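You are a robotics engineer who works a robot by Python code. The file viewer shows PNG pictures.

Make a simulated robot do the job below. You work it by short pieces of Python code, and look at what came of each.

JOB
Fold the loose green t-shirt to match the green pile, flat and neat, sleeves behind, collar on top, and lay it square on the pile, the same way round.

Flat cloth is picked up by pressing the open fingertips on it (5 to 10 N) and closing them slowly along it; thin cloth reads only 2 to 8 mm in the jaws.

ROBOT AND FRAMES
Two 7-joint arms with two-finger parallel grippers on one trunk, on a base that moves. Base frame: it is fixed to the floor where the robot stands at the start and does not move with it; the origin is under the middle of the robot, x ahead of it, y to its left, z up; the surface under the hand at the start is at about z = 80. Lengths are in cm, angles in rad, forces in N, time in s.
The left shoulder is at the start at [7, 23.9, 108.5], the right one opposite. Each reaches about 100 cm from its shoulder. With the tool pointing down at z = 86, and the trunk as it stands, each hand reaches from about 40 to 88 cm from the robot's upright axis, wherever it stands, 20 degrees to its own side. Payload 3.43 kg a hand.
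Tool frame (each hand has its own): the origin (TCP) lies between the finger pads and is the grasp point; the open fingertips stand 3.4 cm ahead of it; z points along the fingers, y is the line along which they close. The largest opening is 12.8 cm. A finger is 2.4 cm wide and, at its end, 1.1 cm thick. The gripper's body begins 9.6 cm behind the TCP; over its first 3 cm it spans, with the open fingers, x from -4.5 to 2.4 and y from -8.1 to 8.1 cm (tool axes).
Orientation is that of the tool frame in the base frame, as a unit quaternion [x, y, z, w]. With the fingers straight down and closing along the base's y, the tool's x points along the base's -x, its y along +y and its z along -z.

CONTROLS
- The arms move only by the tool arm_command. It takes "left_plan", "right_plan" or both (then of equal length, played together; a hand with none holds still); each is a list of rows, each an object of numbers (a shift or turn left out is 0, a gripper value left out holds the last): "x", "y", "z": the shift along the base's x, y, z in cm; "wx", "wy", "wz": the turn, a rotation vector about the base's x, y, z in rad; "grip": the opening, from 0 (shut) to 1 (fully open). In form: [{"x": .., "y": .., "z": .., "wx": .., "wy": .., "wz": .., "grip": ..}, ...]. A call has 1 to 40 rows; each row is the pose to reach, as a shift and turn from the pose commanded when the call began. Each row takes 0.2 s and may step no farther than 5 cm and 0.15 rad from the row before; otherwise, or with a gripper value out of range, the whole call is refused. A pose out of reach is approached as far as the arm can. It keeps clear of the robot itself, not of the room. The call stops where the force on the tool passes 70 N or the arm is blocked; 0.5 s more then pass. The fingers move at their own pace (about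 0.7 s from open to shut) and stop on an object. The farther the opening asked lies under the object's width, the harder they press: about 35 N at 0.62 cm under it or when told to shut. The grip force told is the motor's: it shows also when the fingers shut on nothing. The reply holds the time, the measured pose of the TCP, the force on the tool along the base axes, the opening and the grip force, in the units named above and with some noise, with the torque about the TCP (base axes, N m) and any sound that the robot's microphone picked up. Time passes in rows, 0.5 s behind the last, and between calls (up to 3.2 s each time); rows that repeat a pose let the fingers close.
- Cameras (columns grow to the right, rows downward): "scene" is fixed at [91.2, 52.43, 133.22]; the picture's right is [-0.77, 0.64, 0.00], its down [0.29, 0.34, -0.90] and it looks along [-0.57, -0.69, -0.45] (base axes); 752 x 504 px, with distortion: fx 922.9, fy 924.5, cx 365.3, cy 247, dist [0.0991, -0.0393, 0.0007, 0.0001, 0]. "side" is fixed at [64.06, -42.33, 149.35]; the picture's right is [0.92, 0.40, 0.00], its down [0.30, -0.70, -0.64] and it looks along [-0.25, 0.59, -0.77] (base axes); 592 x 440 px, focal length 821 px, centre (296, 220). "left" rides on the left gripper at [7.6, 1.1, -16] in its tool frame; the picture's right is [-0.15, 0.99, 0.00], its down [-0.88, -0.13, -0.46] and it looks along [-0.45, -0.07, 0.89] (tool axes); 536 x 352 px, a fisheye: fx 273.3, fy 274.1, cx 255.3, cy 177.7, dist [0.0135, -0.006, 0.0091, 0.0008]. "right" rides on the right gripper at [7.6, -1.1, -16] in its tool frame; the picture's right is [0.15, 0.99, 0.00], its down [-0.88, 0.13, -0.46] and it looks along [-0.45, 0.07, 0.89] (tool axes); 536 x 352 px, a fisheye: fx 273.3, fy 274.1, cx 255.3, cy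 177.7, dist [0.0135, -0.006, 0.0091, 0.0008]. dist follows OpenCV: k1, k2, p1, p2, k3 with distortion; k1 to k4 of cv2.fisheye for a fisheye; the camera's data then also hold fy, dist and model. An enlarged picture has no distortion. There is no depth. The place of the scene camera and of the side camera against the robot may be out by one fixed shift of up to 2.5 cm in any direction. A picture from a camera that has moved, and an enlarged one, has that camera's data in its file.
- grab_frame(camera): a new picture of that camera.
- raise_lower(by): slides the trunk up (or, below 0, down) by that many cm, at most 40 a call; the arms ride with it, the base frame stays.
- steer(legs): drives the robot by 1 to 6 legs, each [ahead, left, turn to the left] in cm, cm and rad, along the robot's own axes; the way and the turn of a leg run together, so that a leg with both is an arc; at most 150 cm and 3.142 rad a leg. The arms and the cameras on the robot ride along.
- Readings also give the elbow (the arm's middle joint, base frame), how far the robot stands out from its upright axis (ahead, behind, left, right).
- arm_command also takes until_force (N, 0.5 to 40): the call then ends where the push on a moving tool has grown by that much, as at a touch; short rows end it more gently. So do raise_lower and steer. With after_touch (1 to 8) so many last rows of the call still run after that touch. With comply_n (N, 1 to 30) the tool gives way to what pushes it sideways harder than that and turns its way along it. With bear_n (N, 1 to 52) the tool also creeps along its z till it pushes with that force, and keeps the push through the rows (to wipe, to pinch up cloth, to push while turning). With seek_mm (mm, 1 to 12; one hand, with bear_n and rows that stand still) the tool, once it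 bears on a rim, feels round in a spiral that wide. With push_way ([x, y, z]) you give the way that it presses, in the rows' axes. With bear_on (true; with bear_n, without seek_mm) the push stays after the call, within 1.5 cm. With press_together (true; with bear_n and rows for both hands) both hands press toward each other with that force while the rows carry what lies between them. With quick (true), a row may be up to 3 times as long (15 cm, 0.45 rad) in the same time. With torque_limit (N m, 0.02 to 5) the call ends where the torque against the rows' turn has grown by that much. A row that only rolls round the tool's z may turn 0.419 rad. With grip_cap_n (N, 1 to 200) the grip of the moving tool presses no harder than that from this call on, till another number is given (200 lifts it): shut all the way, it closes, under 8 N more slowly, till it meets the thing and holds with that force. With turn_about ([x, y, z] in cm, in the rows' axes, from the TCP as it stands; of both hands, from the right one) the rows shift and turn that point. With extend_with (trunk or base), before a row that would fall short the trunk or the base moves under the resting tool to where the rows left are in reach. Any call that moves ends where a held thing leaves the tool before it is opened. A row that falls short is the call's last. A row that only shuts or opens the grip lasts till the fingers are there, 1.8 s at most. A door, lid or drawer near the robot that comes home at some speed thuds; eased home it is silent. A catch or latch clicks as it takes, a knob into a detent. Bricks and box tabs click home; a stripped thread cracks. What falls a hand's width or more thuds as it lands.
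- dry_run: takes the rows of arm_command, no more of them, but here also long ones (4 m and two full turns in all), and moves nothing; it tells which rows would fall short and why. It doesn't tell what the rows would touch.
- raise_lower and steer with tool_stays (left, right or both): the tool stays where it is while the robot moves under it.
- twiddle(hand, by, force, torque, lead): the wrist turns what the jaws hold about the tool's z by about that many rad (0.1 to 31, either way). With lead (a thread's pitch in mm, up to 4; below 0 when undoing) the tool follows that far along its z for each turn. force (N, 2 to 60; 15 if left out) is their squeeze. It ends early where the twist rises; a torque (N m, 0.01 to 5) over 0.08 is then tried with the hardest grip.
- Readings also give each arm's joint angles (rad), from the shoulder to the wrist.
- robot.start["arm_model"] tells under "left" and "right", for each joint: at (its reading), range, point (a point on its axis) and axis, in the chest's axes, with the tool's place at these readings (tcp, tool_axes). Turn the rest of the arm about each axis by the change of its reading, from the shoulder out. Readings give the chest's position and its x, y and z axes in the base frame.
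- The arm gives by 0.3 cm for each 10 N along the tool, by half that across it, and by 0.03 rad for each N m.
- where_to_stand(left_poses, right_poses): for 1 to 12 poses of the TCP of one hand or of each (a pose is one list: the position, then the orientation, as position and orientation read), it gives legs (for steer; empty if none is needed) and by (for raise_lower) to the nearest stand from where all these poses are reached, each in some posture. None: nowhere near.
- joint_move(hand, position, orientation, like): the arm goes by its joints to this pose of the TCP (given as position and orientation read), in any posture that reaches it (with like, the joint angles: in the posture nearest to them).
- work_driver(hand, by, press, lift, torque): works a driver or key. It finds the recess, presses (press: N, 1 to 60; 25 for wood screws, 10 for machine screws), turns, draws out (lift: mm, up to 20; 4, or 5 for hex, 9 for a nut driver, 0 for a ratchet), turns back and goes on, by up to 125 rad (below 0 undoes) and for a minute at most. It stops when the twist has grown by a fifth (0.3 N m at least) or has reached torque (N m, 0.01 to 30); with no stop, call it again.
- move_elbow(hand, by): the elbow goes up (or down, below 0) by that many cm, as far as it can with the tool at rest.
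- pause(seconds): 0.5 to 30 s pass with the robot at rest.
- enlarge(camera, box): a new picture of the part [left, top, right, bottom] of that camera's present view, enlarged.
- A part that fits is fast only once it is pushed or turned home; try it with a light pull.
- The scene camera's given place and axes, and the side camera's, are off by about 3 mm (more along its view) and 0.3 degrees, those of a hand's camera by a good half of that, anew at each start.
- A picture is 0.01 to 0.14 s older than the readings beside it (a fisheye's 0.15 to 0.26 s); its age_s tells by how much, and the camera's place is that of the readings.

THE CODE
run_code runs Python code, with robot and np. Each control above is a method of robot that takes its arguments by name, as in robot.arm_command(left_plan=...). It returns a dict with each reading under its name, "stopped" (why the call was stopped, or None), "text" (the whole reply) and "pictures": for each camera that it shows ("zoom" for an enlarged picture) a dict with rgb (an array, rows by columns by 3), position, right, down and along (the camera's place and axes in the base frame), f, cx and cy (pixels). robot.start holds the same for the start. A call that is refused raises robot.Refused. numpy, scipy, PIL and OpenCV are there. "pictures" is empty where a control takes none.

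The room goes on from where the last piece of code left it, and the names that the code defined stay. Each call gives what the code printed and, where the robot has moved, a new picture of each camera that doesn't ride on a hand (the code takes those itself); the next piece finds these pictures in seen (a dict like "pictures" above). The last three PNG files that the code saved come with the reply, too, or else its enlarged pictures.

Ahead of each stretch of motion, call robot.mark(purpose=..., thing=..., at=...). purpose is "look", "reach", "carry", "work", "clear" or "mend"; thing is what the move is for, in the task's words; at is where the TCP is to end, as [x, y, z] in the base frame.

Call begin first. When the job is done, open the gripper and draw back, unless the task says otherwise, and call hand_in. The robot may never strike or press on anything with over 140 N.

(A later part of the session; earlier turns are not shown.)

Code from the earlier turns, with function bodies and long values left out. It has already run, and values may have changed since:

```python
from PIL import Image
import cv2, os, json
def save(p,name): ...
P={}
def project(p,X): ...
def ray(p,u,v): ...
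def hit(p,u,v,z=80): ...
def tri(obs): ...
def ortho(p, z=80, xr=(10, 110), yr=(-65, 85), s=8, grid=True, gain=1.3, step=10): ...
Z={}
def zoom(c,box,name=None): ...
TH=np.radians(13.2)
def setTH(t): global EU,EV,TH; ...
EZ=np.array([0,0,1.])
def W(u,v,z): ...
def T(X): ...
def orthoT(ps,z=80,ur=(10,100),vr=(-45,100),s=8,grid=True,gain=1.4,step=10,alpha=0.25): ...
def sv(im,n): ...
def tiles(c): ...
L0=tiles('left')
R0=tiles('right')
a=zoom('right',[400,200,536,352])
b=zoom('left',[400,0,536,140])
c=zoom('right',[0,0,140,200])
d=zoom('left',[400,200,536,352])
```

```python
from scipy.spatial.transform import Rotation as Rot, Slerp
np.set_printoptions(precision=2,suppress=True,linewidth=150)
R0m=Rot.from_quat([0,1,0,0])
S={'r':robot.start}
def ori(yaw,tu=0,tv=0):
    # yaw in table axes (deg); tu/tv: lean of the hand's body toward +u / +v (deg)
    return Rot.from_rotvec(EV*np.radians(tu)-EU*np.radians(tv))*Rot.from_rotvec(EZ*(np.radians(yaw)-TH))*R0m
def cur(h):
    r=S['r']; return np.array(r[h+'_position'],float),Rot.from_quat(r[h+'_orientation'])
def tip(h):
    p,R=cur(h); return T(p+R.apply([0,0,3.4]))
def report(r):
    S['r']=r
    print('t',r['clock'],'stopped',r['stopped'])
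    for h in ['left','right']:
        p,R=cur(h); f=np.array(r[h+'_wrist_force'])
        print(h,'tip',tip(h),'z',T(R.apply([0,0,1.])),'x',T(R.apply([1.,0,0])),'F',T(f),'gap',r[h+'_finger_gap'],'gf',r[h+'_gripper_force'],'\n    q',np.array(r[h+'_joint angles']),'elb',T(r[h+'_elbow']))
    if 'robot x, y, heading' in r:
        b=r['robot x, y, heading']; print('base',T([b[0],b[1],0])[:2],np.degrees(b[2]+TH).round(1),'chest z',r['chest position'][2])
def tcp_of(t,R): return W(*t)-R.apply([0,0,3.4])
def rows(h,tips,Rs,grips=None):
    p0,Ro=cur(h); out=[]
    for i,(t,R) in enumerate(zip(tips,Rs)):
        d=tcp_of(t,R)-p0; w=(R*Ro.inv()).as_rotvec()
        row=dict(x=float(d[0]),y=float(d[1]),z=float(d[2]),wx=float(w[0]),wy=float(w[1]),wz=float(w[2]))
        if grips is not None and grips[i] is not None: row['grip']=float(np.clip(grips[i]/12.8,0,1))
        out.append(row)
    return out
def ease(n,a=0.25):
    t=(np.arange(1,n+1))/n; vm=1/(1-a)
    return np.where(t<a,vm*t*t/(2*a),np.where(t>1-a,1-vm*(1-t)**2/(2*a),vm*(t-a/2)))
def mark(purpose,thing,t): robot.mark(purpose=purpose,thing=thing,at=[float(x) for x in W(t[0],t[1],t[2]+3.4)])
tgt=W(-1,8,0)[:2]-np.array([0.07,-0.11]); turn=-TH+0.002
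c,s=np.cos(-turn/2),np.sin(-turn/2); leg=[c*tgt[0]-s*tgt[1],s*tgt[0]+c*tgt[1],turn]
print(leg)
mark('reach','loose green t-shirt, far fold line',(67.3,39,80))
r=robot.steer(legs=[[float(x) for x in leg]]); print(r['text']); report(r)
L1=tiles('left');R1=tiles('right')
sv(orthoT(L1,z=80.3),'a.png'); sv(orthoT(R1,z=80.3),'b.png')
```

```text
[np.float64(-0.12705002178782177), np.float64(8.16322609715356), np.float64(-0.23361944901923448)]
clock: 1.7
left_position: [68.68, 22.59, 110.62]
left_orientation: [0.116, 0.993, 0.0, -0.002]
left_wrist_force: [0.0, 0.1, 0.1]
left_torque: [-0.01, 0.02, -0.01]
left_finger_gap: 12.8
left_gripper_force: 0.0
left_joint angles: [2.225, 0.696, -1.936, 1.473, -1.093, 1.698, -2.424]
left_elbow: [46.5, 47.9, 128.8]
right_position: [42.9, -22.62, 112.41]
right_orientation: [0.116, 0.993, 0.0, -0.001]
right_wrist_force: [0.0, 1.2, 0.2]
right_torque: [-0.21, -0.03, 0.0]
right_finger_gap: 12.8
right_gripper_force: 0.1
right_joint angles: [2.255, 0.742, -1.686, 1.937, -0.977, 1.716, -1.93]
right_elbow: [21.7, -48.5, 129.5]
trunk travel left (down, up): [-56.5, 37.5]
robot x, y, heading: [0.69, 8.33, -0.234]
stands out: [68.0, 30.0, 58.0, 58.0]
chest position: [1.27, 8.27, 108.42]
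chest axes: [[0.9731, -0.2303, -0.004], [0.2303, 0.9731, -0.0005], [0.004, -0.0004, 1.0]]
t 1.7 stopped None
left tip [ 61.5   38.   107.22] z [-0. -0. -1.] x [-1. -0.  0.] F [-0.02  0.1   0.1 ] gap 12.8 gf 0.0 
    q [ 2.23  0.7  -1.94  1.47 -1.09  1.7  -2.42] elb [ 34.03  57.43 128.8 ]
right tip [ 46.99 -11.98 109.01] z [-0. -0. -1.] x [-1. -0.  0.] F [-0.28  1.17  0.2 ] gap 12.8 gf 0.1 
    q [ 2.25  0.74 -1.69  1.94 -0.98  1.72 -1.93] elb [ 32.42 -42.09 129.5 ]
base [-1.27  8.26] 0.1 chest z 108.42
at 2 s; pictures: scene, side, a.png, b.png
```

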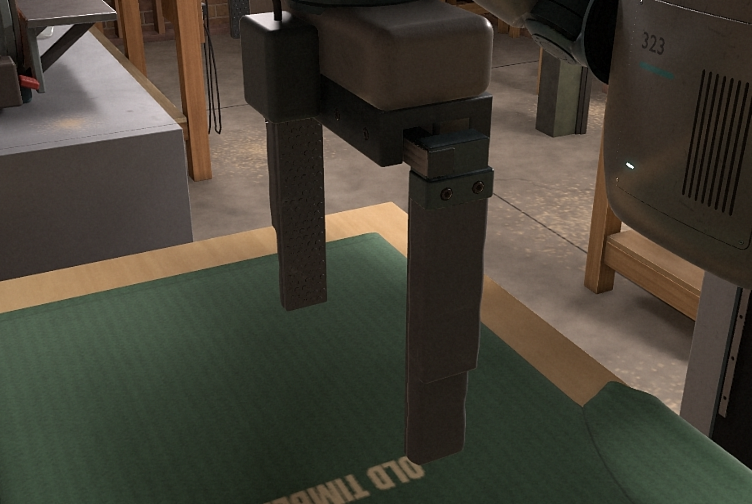

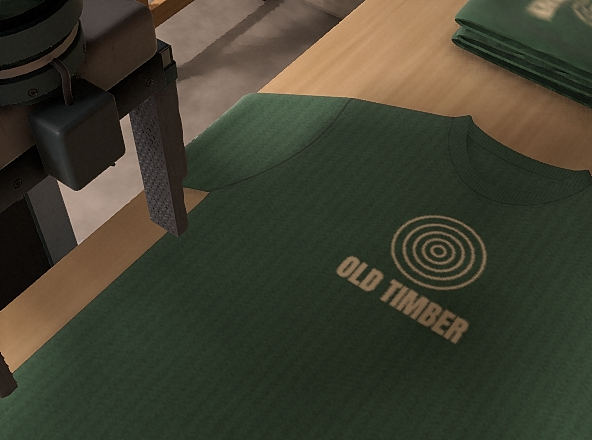

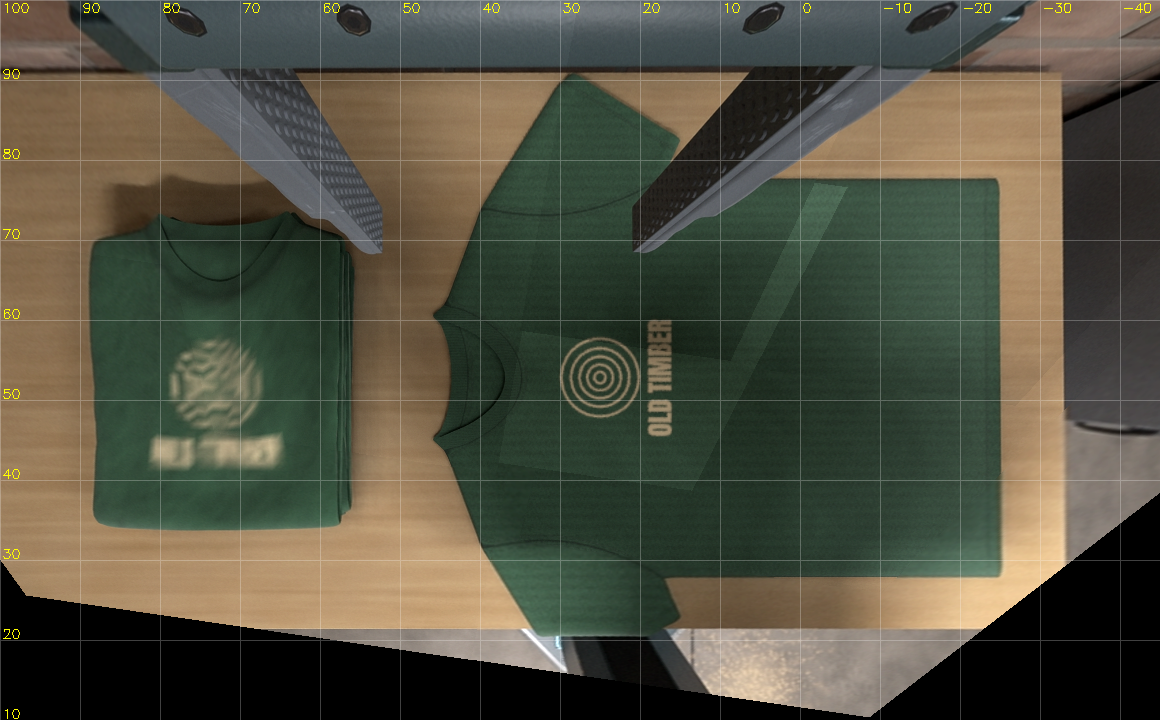

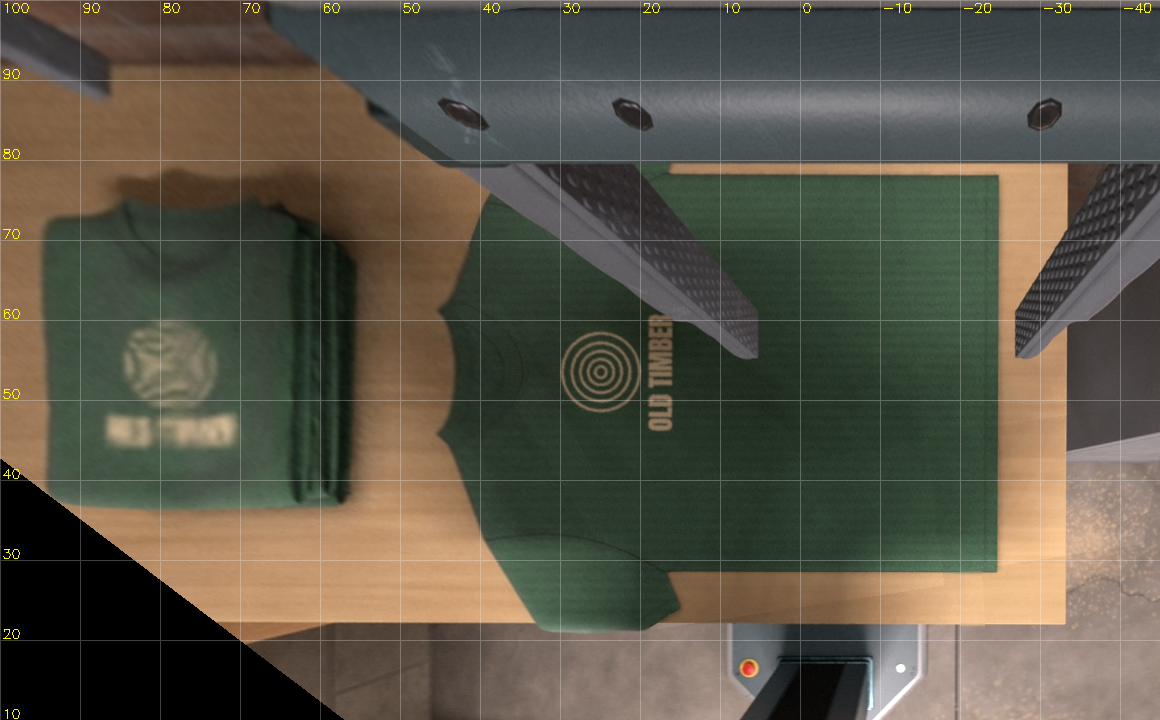

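```python
ims=[orthoT(q,z=85.5,ur=(30,80),vr=(48,90),s=12,step=5,alpha=0.15,gain=1.7) for q in (L0,L1,R1)]
sv(np.hstack(ims),'a.png')
```

```text
at 2 s; pictures: a.png
```

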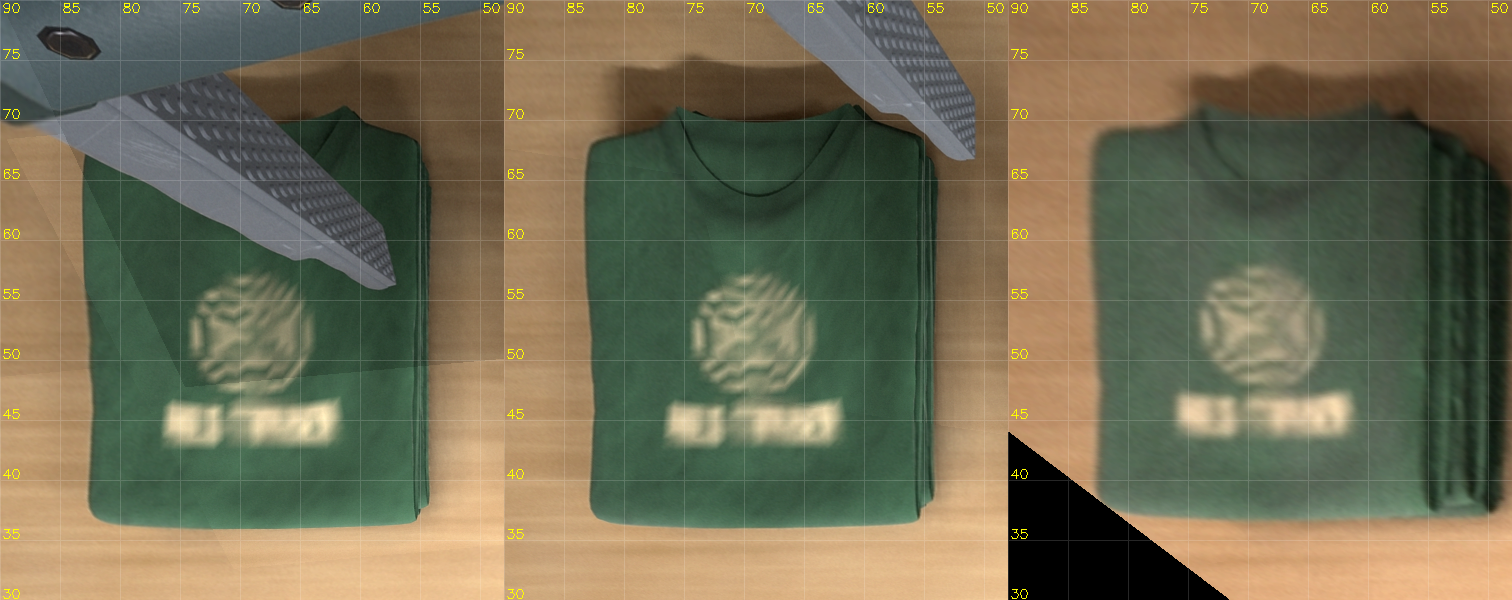

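```python
def glide(h,goal,R1,n,g=None,via=None,rfrac=1.0):
    t0=tip(h); _,Ra=cur(h); e=ease(n); goal=np.array(goal,float)
    if via is None: tips=[t0+(goal-t0)*s for s in e]
    else:
        via=np.array(via,float); tips=[(1-s)**2*t0+2*s*(1-s)*via+s*s*goal for s in e]
    sl=Slerp([0,1],Rot.concatenate([Ra,R1])); Rs=[sl(min(1,max(0,s/rfrac))) for s in e]
    g0=S['r'][h+'_finger_gap']
    gs=None if g is None else [g]*n
    return rows(h,tips,Rs,gs)
def go(l=None,r=None,check=True,**kw):
    a={}
    if l is not None: a['left_plan']=l
    if r is not None: a['right_plan']=r
    if check:
        d=robot.dry_run(**a); print('DRY:',d['text'][:600])
        if check=='only': return
    res=robot.arm_command(**a,**kw); report(res); S['last']=res
    return res
UF=67.2
l=glide('left',(UF,39.5,84),ori(90),16,g=4.6,via=(UF,39.5,98))
r=glide('right',(UF,-23.0,84),ori(-90),16,g=4.6,via=(UF,-23,100))
go(l,r,check='only')
```

```text
DRY: every row is in reach
at 2 s; pictures: scene, side
```

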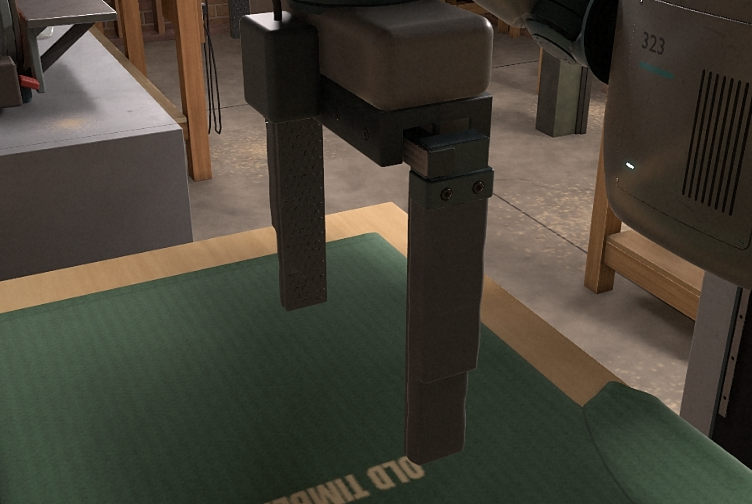

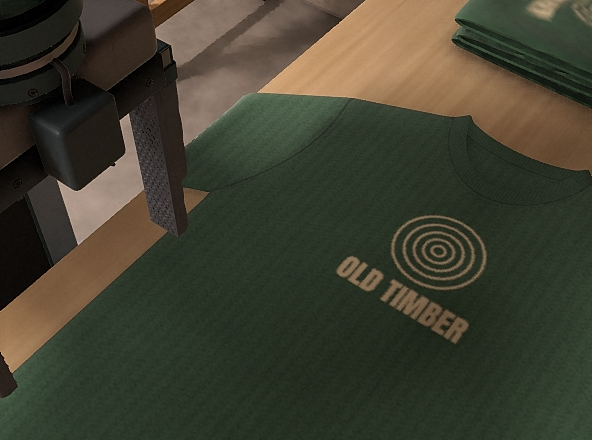

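```python
def go(l=None,r=None,check=True,**kw):
    a={}
    if l is not None: a['left_plan']=l
    if r is not None: a['right_plan']=r
    if check:
        d=robot.dry_run(**a)
        if check=='only' or 'every row is in reach' not in d['text']:
            print('DRY:',d['text'][:900]); return None
    res=robot.arm_command(**a,**kw); report(res); S['last']=res
    return res
def hands(name='a.png',box=[0,0,536,352],gain=1.5):
    a=zoom('left',box);b=zoom('right',box)
    sv(np.clip(np.hstack([a['rgb'],b['rgb']])*gain,0,255).astype(np.uint8),name); return a,b
l=glide('left',(UF,39.5,82.2),ori(90),16,g=4.6,via=(UF,39.5,98))
r=glide('right',(UF,-23.0,82.2),ori(-90),16,g=4.6,via=(UF,-23,100))
go(l,r)
a,b=hands('a.png',[130,20,400,290])
sv(np.hstack([orthoT(a,z=80.3,ur=(55,82),vr=(25,50),s=20,step=5),orthoT(b,z=80.3,ur=(55,82),vr=(-35,-10),s=20,step=5)]),'b.png')
```

```text
t 6.3 stopped None
left tip [67.05 39.45 82.33] z [-0.  0. -1.] x [-0. -1. -0.] F [ 0.14 -0.17  0.2 ] gap 4.64 gf 0.1 
    q [ 1.94  0.67 -2.17  1.48 -1.24  1.25 -0.91] elb [ 39.32  56.85 119.3 ]
right tip [ 67.05 -23.07  82.36] z [-0. -0. -1.] x [-0.  1. -0.] F [-0.64 -0.77 -0.5 ] gap 4.64 gf 0.1 
    q [ 1.87  0.71 -2.05  1.49 -1.32  1.32 -0.88] elb [ 39.24 -41.38 117.2 ]
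base [-1.27  8.27] 0.1 chest z 108.33
at 6 s; pictures: scene, side, a.png, b.png
```

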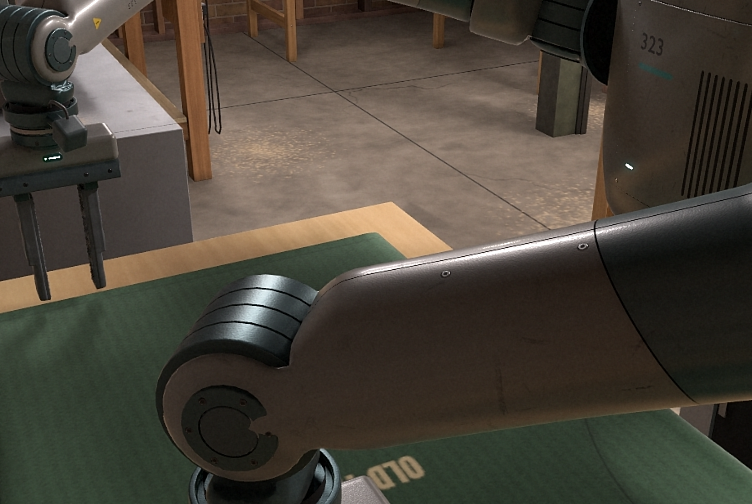

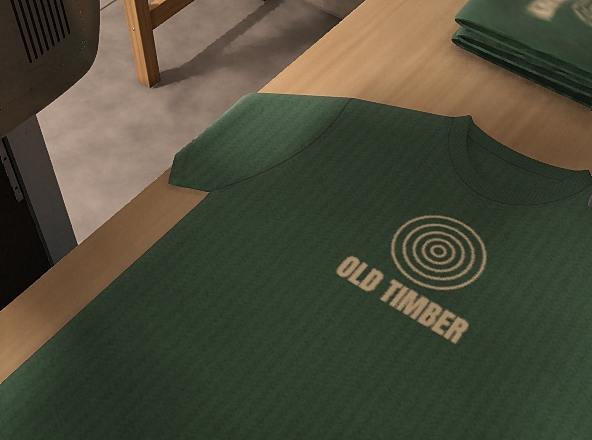

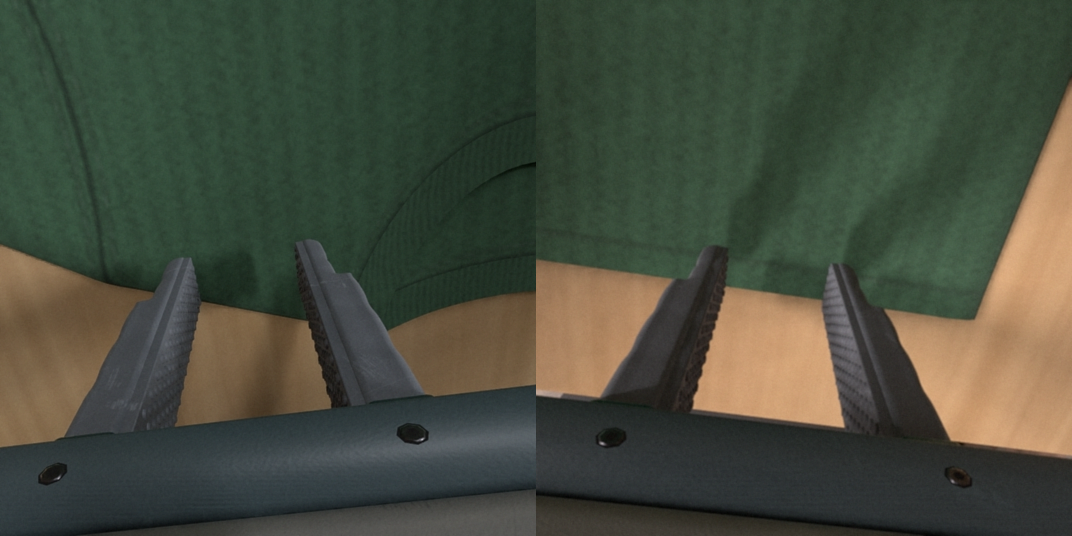

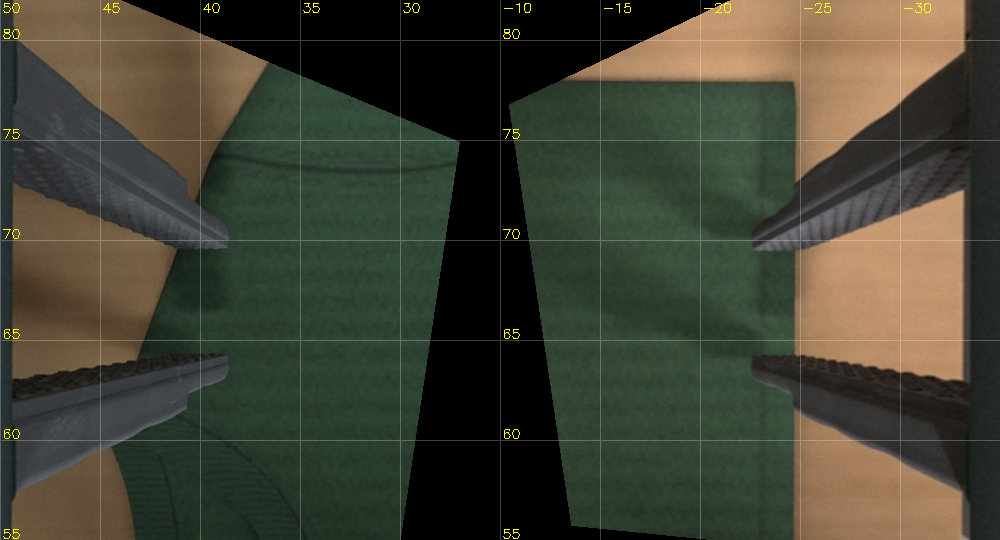

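```python
def still(n,z=0,g=None):
    return [dict(z=z) if g is None else dict(z=z,grip=g/12.8) for i in range(n)]
pl=[dict(z=-0.6),dict(z=-1.1)]+still(7,z=-1.3)
r=go(pl,pl,check=False,bear_n=7); print(r['text'][:1500])
```

```text
t 8.3 stopped None
left tip [67.05 39.45 80.22] z [-0. -0. -1.] x [-0. -1.  0.] F [-0.39 -0.09  6.7 ] gap 4.64 gf 0.2 
    q [ 1.9   0.67 -2.17  1.47 -1.26  1.22 -0.9 ] elb [ 39.73  56.86 118.  ]
right tip [ 67.04 -23.06  80.32] z [ 0. -0. -1.] x [-0.  1. -0.] F [-0.06 -1.45  7.4 ] gap 4.64 gf 0.0 
    q [ 1.84  0.71 -2.05  1.48 -1.34  1.29 -0.88] elb [ 39.54 -41.31 116.09]
base [-1.28  8.27] 0.1 chest z 108.34
clock: 8.3
left_position: [74.42, 22.71, 83.62]
left_orientation: [-0.618, 0.786, 0.001, -0.001]
left_wrist_force: [-0.4, 0.0, 6.7]
left_mean force: [-0.08, 0.1, 6.52]
left_torque: [0.08, 0.06, -0.01]
left_finger_gap: 4.64
left_gripper_force: 0.2
left_joint angles: [1.899, 0.668, -2.169, 1.473, -1.26, 1.222, -0.904]
left_elbow: [51.91, 46.01, 118.0]
right_position: [59.81, -38.06, 83.72]
right_orientation: [0.785, 0.619, -0.001, 0.001]
right_wrist_force: [-0.4, -1.4, 7.4]
right_mean force: [0.17, -1.03, 5.55]
right_torque: [-0.03, 0.03, 0.01]
right_finger_gap: 4.64
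right_gripper_force: 0.0
right_joint angles: [1.841, 0.71, -2.054, 1.482, -1.339, 1.293, -0.878]
right_elbow: [28.8, -49.4, 116.09]
left joints allow a turn about the tool's z of: [2.094, -4.014]
right joints allow a turn about the tool's z of: [4.014, -2.094]
trunk travel left (down, up): [-56.5, 37.5]
robot x, y, heading: [0.69, 8.34, -0.234]
stands out: [75.0, 30.0, 57.0, 58.0]
chest position: [1.2, 8.23, 108.34]
chest axes: [[0.9731, -0.2305, -0.0033], [0.2305, 0.9731, 0.0001], [0.0032, -0.0009, 1.0]]
at 8 s; pictures: scene, side
```

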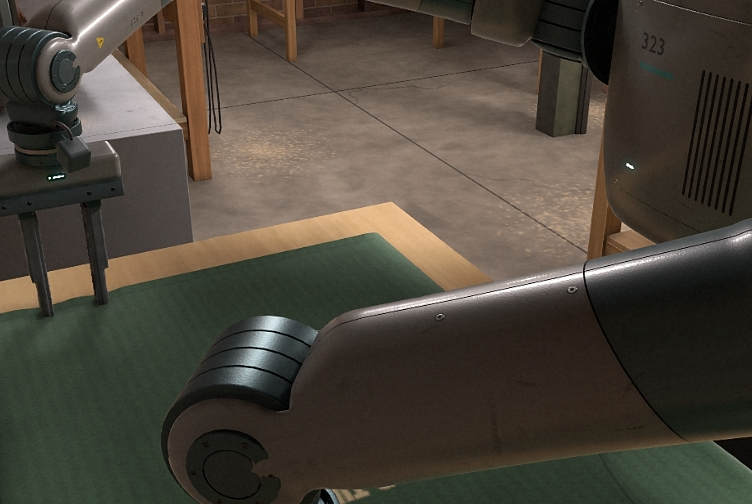

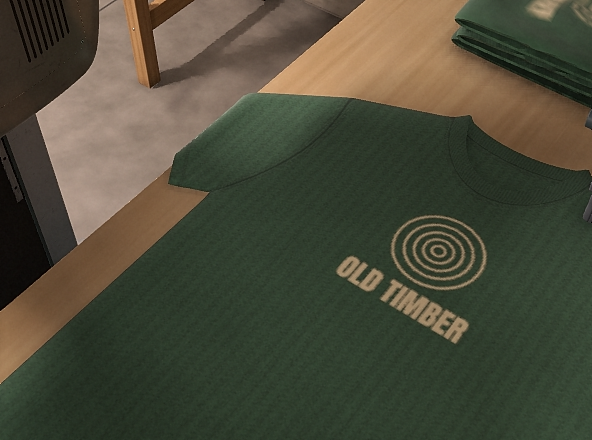

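```python
def closing(g0,n=9):
    return [dict(grip=float(g/12.8)) for g in np.linspace(g0,0,n+1)[1:]]+[dict(grip=0)]
pl=closing(4.6)
r=go(pl,pl,check=False,bear_n=7)
a,b=hands('a.png',[170,60,360,250],gain=1.8)
c=zoom('scene',[0,240,160,360]); sv(np.clip(c['rgb']*1.8,0,255).astype(np.uint8),'b.png')
```

```text
t 16.9 stopped None
left tip [67.09 39.4  80.22] z [-0.  0. -1.] x [-0. -1. -0.] F [-0.37 -0.6   7.7 ] gap 0.48 gf 8.2 
    q [ 1.9   0.67 -2.16  1.47 -1.26  1.23 -0.9 ] elb [ 39.75  56.75 117.9 ]
right tip [ 67.04 -23.03  80.33] z [ 0.  0. -1.] x [-0.  1.  0.] F [0.83 0.4  6.1 ] gap 0.52 gf 8.0 
    q [ 1.84  0.71 -2.05  1.48 -1.34  1.29 -0.88] elb [ 39.46 -41.43 116.  ]
base [-1.27  8.28] 0.1 chest z 108.34
at 17 s; pictures: scene, side, a.png, b.png
```

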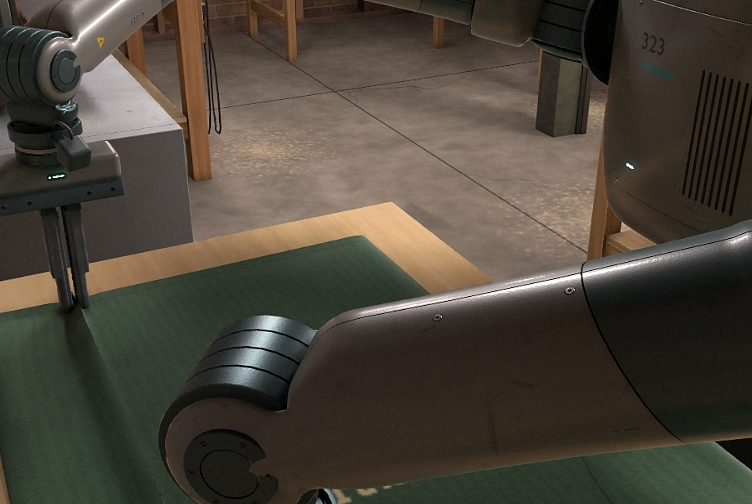

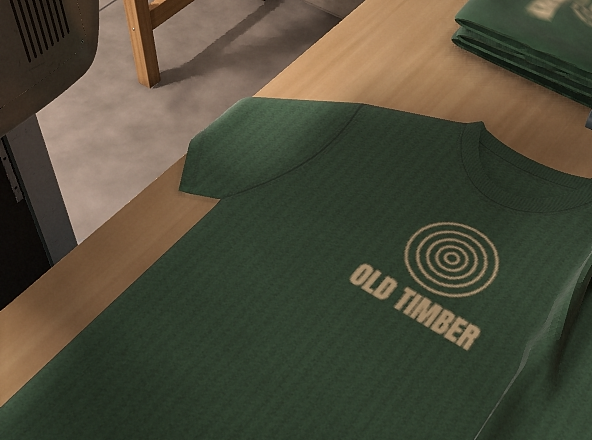

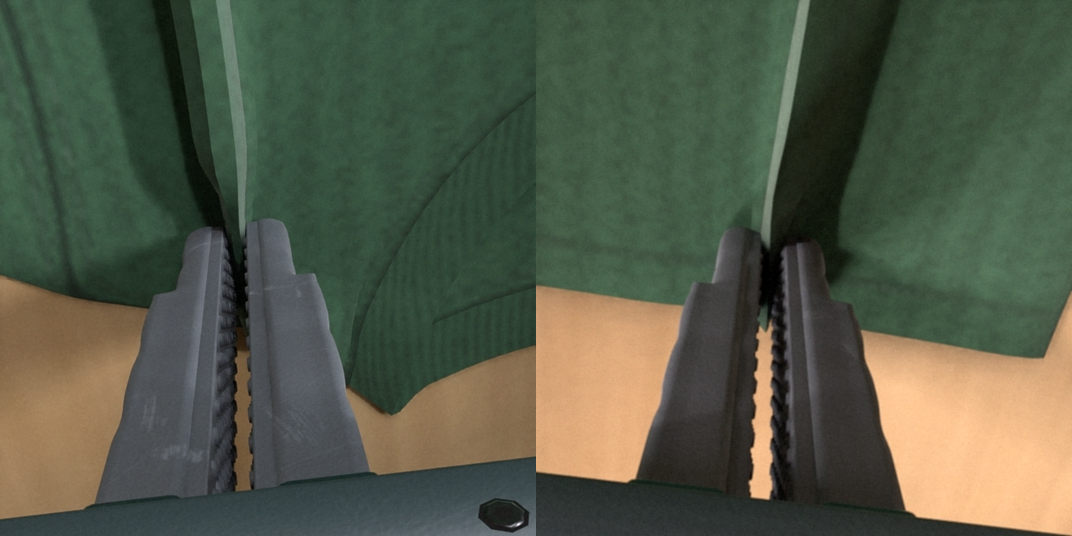

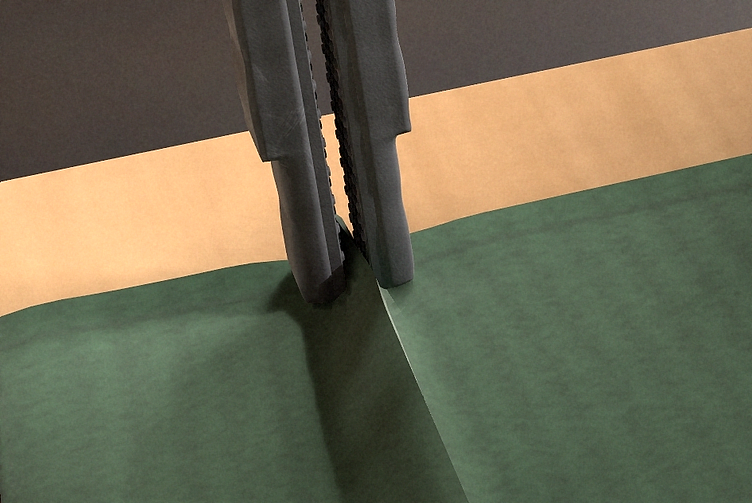

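```python
print(S['last']['text'][:900])
L=tiles('left');R=tiles('right')
sv(np.vstack([orthoT(L,z=80.3,ur=(15,95),vr=(-35,55),s=8),orthoT(R,z=80.3,ur=(15,95),vr=(-35,55),s=8)]),'a.png')
sv(orthoT(seen['side'],z=80.3,ur=(15,95),vr=(-35,65),s=8),'b.png')
```

```text
clock: 16.9
left_position: [74.44, 22.64, 83.62]
left_orientation: [-0.618, 0.786, 0.002, 0.0]
left_wrist_force: [-0.5, -0.5, 7.7]
left_mean force: [0.05, -0.84, 7.0]
left_torque: [0.09, 0.11, 0.0]
left_finger_gap: 0.48
left_gripper_force: 8.2
left_joint angles: [1.895, 0.668, -2.162, 1.47, -1.264, 1.227, -0.904]
left_elbow: [51.9, 45.9, 117.9]
right_position: [59.8, -38.04, 83.73]
right_orientation: [0.785, 0.62, 0.001, 0.001]
right_wrist_force: [0.9, 0.2, 6.1]
right_mean force: [0.43, 0.51, 6.9]
right_torque: [0.0, 0.06, -0.01]
right_finger_gap: 0.52
right_gripper_force: 8.0
right_joint angles: [1.838, 0.714, -2.047, 1.484, -1.34, 1.292, -0.88]
right_elbow: [28.7, -49.5, 116.0]
left joints allow a turn about the tool's z of: [2.094, -4.014]
right joints allow a turn about the tool's z of: [4.014, -2.094]
trunk travel left (down, up): [-56.5, 37.5]
robot x, y, heading: [0.7, 8.35, -0.23
at 17 s; pictures: a.png, b.png
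```

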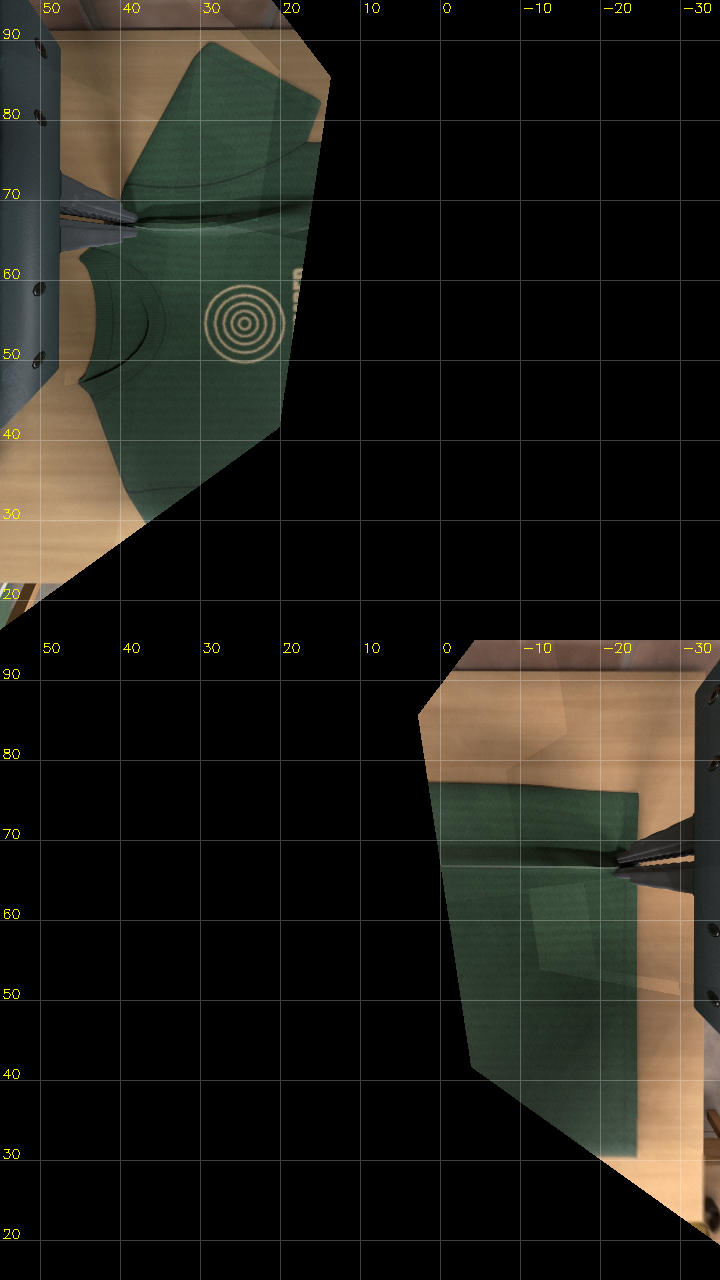

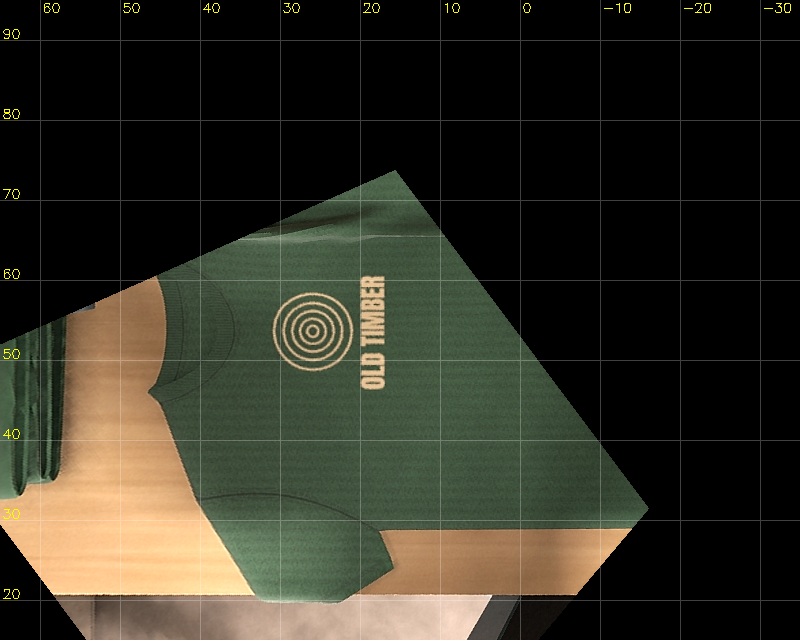

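```python
def both(pathL,pathR,RL,RR,gl=None,gr=None):
    n=len(pathL)
    if isinstance(RL,Rot) and RL.single: RL=[RL]*n
    if isinstance(RR,Rot) and RR.single: RR=[RR]*n
    return rows('left',pathL,RL,gl),rows('right',pathR,RR,gr)
mark('work','loose green t-shirt, fold the far side under',(42.8,39.8,105.2))
e=ease(8,0.3); H=12
pL=[(67.05-max(0,H*s-0.8),39.4+0.4*s,80.2+H*s) for s in e]; pR=[(p[0],-23.05-0.4*s,p[2]) for p,s in zip(pL,e)]
l,r=both(pL,pR,ori(90),ori(-90),[0]*8,[0]*8)
go(l,r)
a,b=hands('a.png',[60,0,460,260],gain=1.8)
```

```text
t 19.0 stopped None
left tip [55.88 39.82 91.85] z [ 0. -0. -1.] x [ 0. -1.  0.] F [ 0.23 -1.38 -0.7 ] gap 0.48 gf 8.1 
    q [ 2.19  0.86 -2.15  1.87 -1.23  1.38 -0.71] elb [ 31.25  63.04 124.3 ]
right tip [ 55.88 -23.49  91.82] z [-0.  0. -1.] x [-0.  1.  0.] F [-0.33  0.95 -0.8 ] gap 0.52 gf 7.8 
    q [ 2.09  0.91 -2.01  1.87 -1.28  1.46 -0.69] elb [ 31.65 -47.42 121.6 ]
base [-1.27  8.27] 0.1 chest z 108.41
at 19 s; pictures: scene, side, a.png
```

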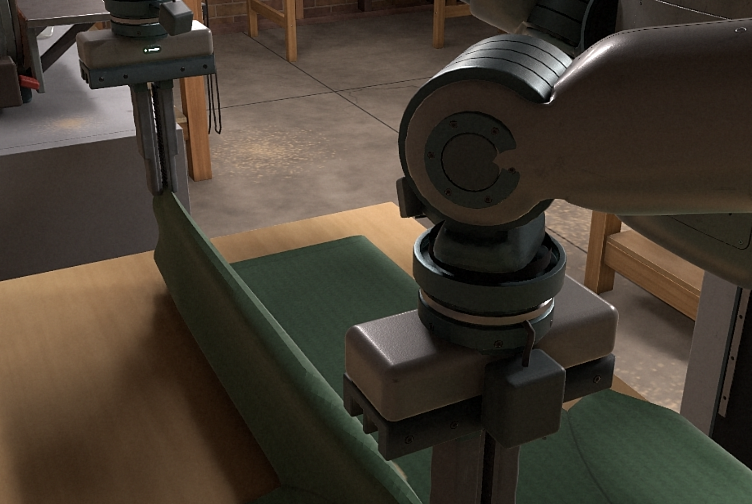

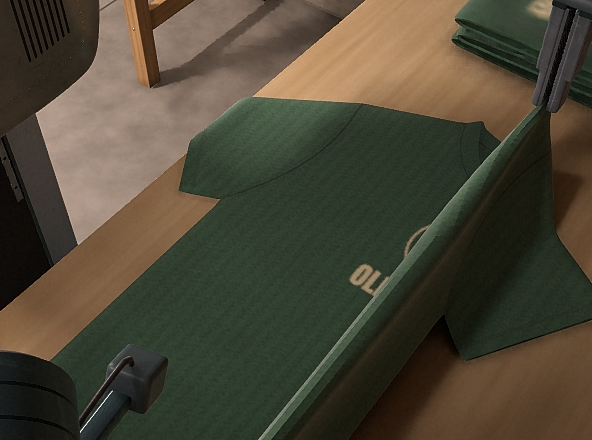

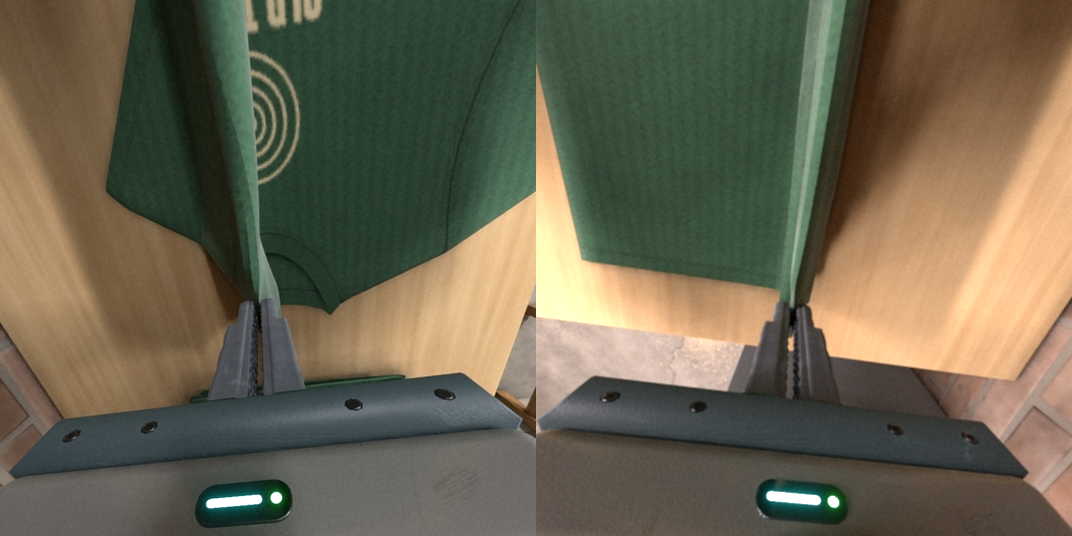

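```python
def line(h,goal,n,a=0.3):
    t0=tip(h); return [t0+(np.array(goal)-t0)*s for s in ease(n,a)]
l,r=both(line('left',(42.8,39.9,105.2),9),line('right',(42.8,-23.55,105.2),9),ori(90),ori(-90))
go(l,r)
a,b=hands('a.png',[60,0,460,260],gain=1.8)
```

```text
t 22.0 stopped None
left tip [ 42.8   39.93 105.21] z [-0.  0. -1.] x [ 0. -1. -0.] F [ 0.23 -0.97 -0.4 ] gap 0.48 gf 8.4 
    q [ 2.52  0.99 -2.05  2.1  -0.99  1.64 -0.57] elb [ 22.06  66.59 128.5 ]
right tip [ 42.79 -23.47 105.19] z [-0. -0. -1.] x [ 0.01  1.   -0.  ] F [ 0.3   0.89 -1.  ] gap 0.52 gf 8.4 
    q [ 2.4   1.03 -1.9   2.1  -1.02  1.71 -0.52] elb [ 23.56 -50.6  126.1 ]
base [-1.27  8.27] 0.1 chest z 108.4
at 22 s; pictures: scene, side, a.png
```

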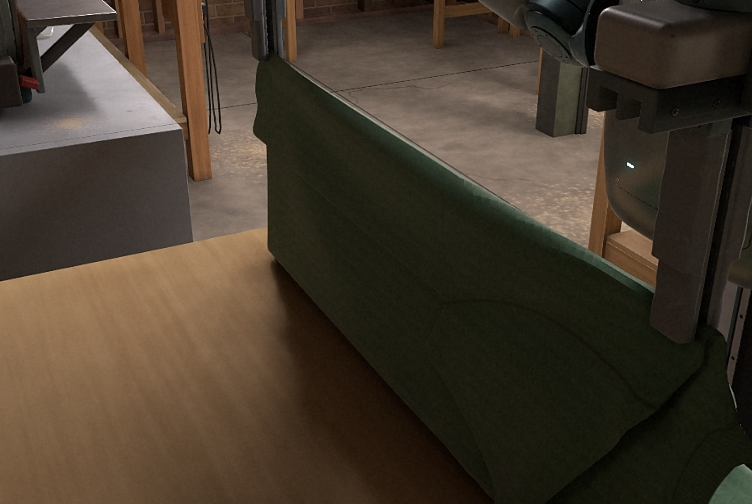

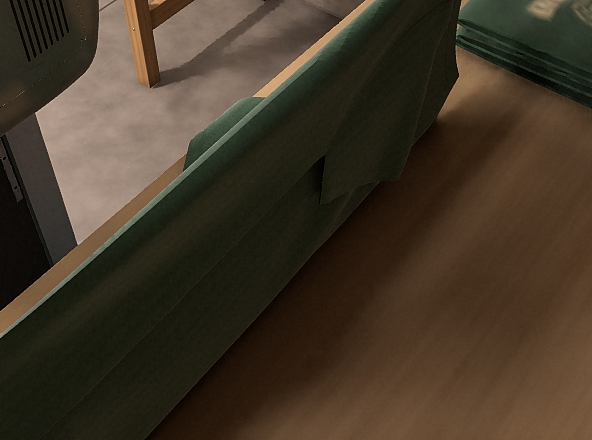

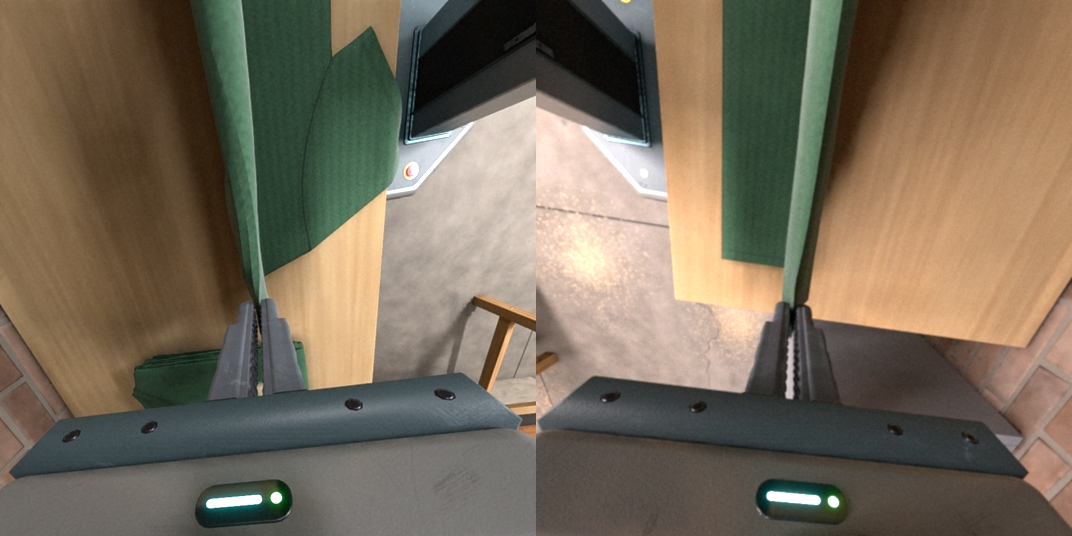

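```python
a=zoom('side',[280,60,480,230]); sv(np.clip(a['rgb']*2.6,0,255).astype(np.uint8),'a.png')
def hitu(p,x,y,u):
    w=ray(p,x,y); o=p['position']; return T(o+w*(u-o@EU)/(w@EU))
sd=dict(seen['side']); 
SIDE_OFF=W(0.75,-1.4,0)
sd['position']=sd['position']+SIDE_OFF
for px in [(400,180),(322,204),(326,156),(240,330)]:
    print(px,[hitu(sd,*px,u) for u in (43,44,45)])
b=zoom('scene',[200,30,400,330]); sv(np.clip(b['rgb']*2.6,0,255).astype(np.uint8),'b.png')
```

```text
(400, 180) [array([43.  , 32.96, 77.77]), array([44.  , 30.93, 80.17]), array([45.  , 28.91, 82.56])]
(322, 204) [array([43.  , 16.63, 88.38]), array([44.  , 15.15, 90.42]), array([45.  , 13.67, 92.46])]
(326, 156) [array([43.  , 17.  , 94.81]), array([44.  , 15.51, 96.64]), array([45.  , 14.02, 98.46])]
(240, 330) [array([43.  ,  3.37, 82.12]), array([44.  ,  2.33, 84.36]), array([45.  ,  1.3 , 86.61])]
at 23 s; pictures: a.png, b.png
```

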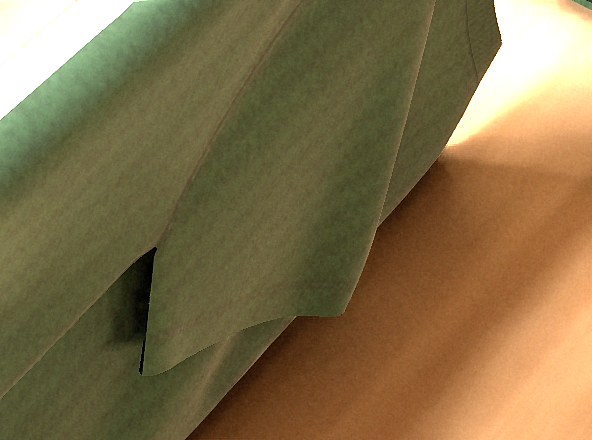

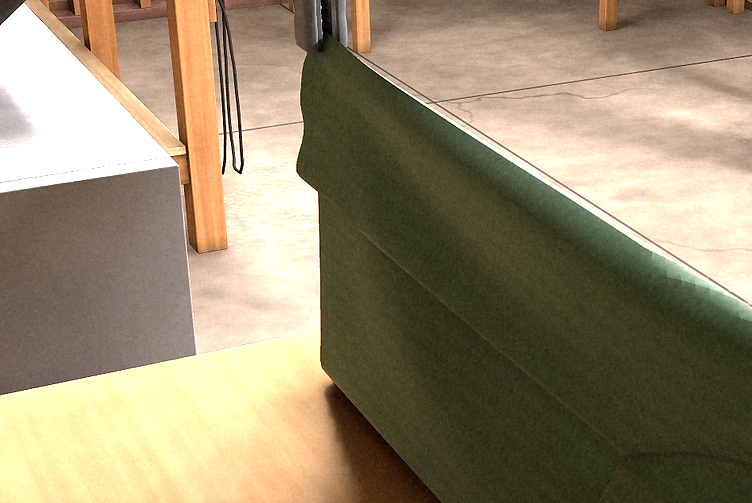

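```python
e=ease(9,0.3); hs=25-12*e
us=67.8-hs+1.5*np.clip((25-hs)/6,0,1)
l,r=both([(u,39.9,80.2+h) for u,h in zip(us,hs)],[(u,-23.55,80.2+h) for u,h in zip(us,hs)],ori(90),ori(-90))
go(l,r)
a=zoom('side',[280,100,592,400]); sv(np.clip(a['rgb']*2.2,0,255).astype(np.uint8),'a.png')
```

```text
t 25.4 stopped None
left tip [56.2  39.88 93.26] z [ 0.  0. -1.] x [ 0. -1. -0.] F [-0.26 -1.5   0.2 ] gap 0.48 gf 8.3 
    q [ 2.2   0.85 -2.14  1.85 -1.2   1.4  -0.73] elb [ 31.1  62.8 124.9]
right tip [ 56.33 -23.57  93.22] z [ 0.  0. -1.] x [-0.  1.  0.] F [-0.36  0.22 -0.3 ] gap 0.52 gf 7.6 
    q [ 2.12  0.9  -2.01  1.84 -1.25  1.48 -0.71] elb [ 31.57 -47.13 122.3 ]
base [-1.27  8.28] 0.1 chest z 108.33
at 26 s; pictures: scene, side, a.png
```

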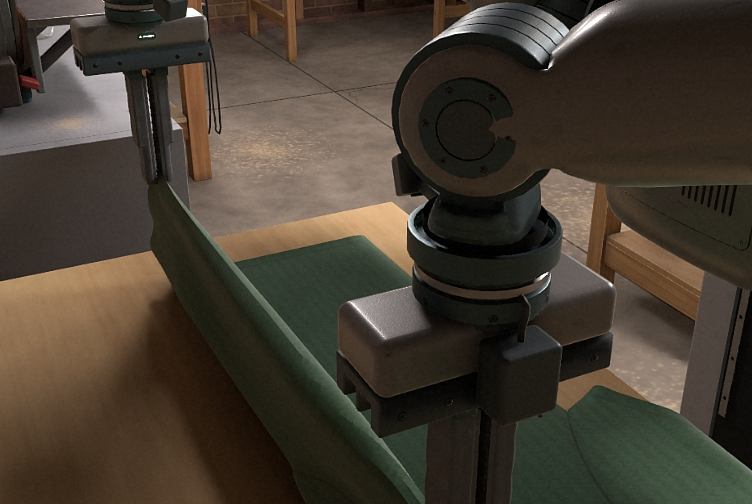

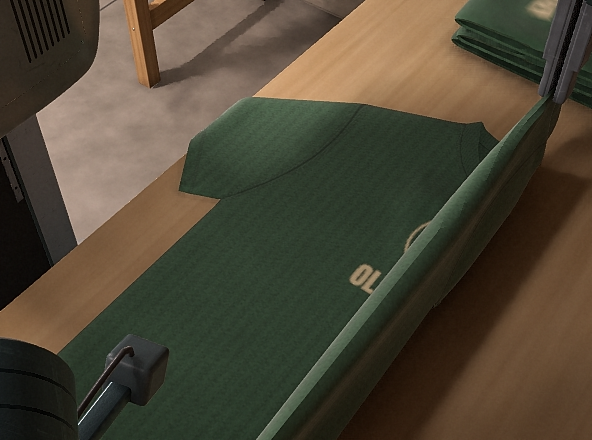

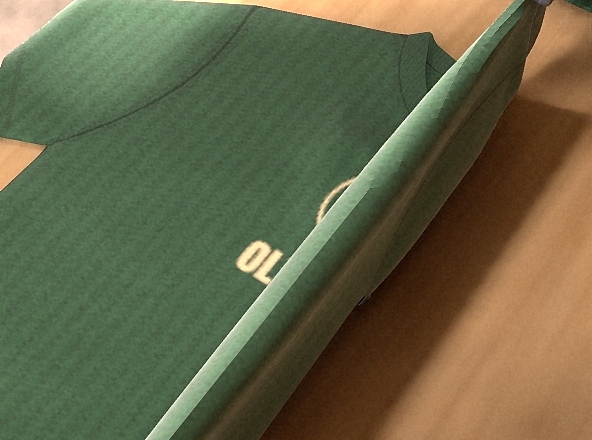

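```python
e=ease(10,0.3); hs=13-11.8*e
us=np.interp(hs,[1.2,3,6,9,13],[68.8,67.5,64.5,61.0,56.3])
RLs=[ori(90,tu=18*s) for s in e]; RRs=[ori(-90,tu=18*s) for s in e]
l,r=both([(u,39.9-0.2*s,80.2+h) for u,h,s in zip(us,hs,e)],[(u,-23.55+0.2*s,80.2+h) for u,h,s in zip(us,hs,e)],RLs,RRs)
go(l,r)
L=tiles('left');R=tiles('right')
sv(np.hstack([orthoT(L,z=80.6,ur=(15,95),vr=(10,55),s=10),orthoT(R,z=80.6,ur=(15,95),vr=(-35,10),s=10)]),'a.png')
a,b=hands('b.png',[60,0,460,260],gain=1.8)
```

```text
t 28.3 stopped None
left tip [68.86 39.73 81.29] z [-0.31  0.   -0.95] x [-0. -1. -0.] F [-1.84 -1.78 -1.  ] gap 0.48 gf 8.1 
    q [ 1.77  0.46 -2.12  0.95 -1.03  1.6  -1.21] elb [ 44.89  49.04 114.6 ]
right tip [ 68.75 -23.36  81.38] z [-0.31 -0.   -0.95] x [ 0.  1. -0.] F [-0.16  1.09  1.  ] gap 0.52 gf 7.8 
    q [ 1.73  0.5  -2.    0.96 -1.13  1.65 -1.18] elb [ 44.73 -33.38 113.4 ]
base [-1.28  8.28] 0.1 chest z 108.41
at 28 s; pictures: scene, side, a.png, b.png
```

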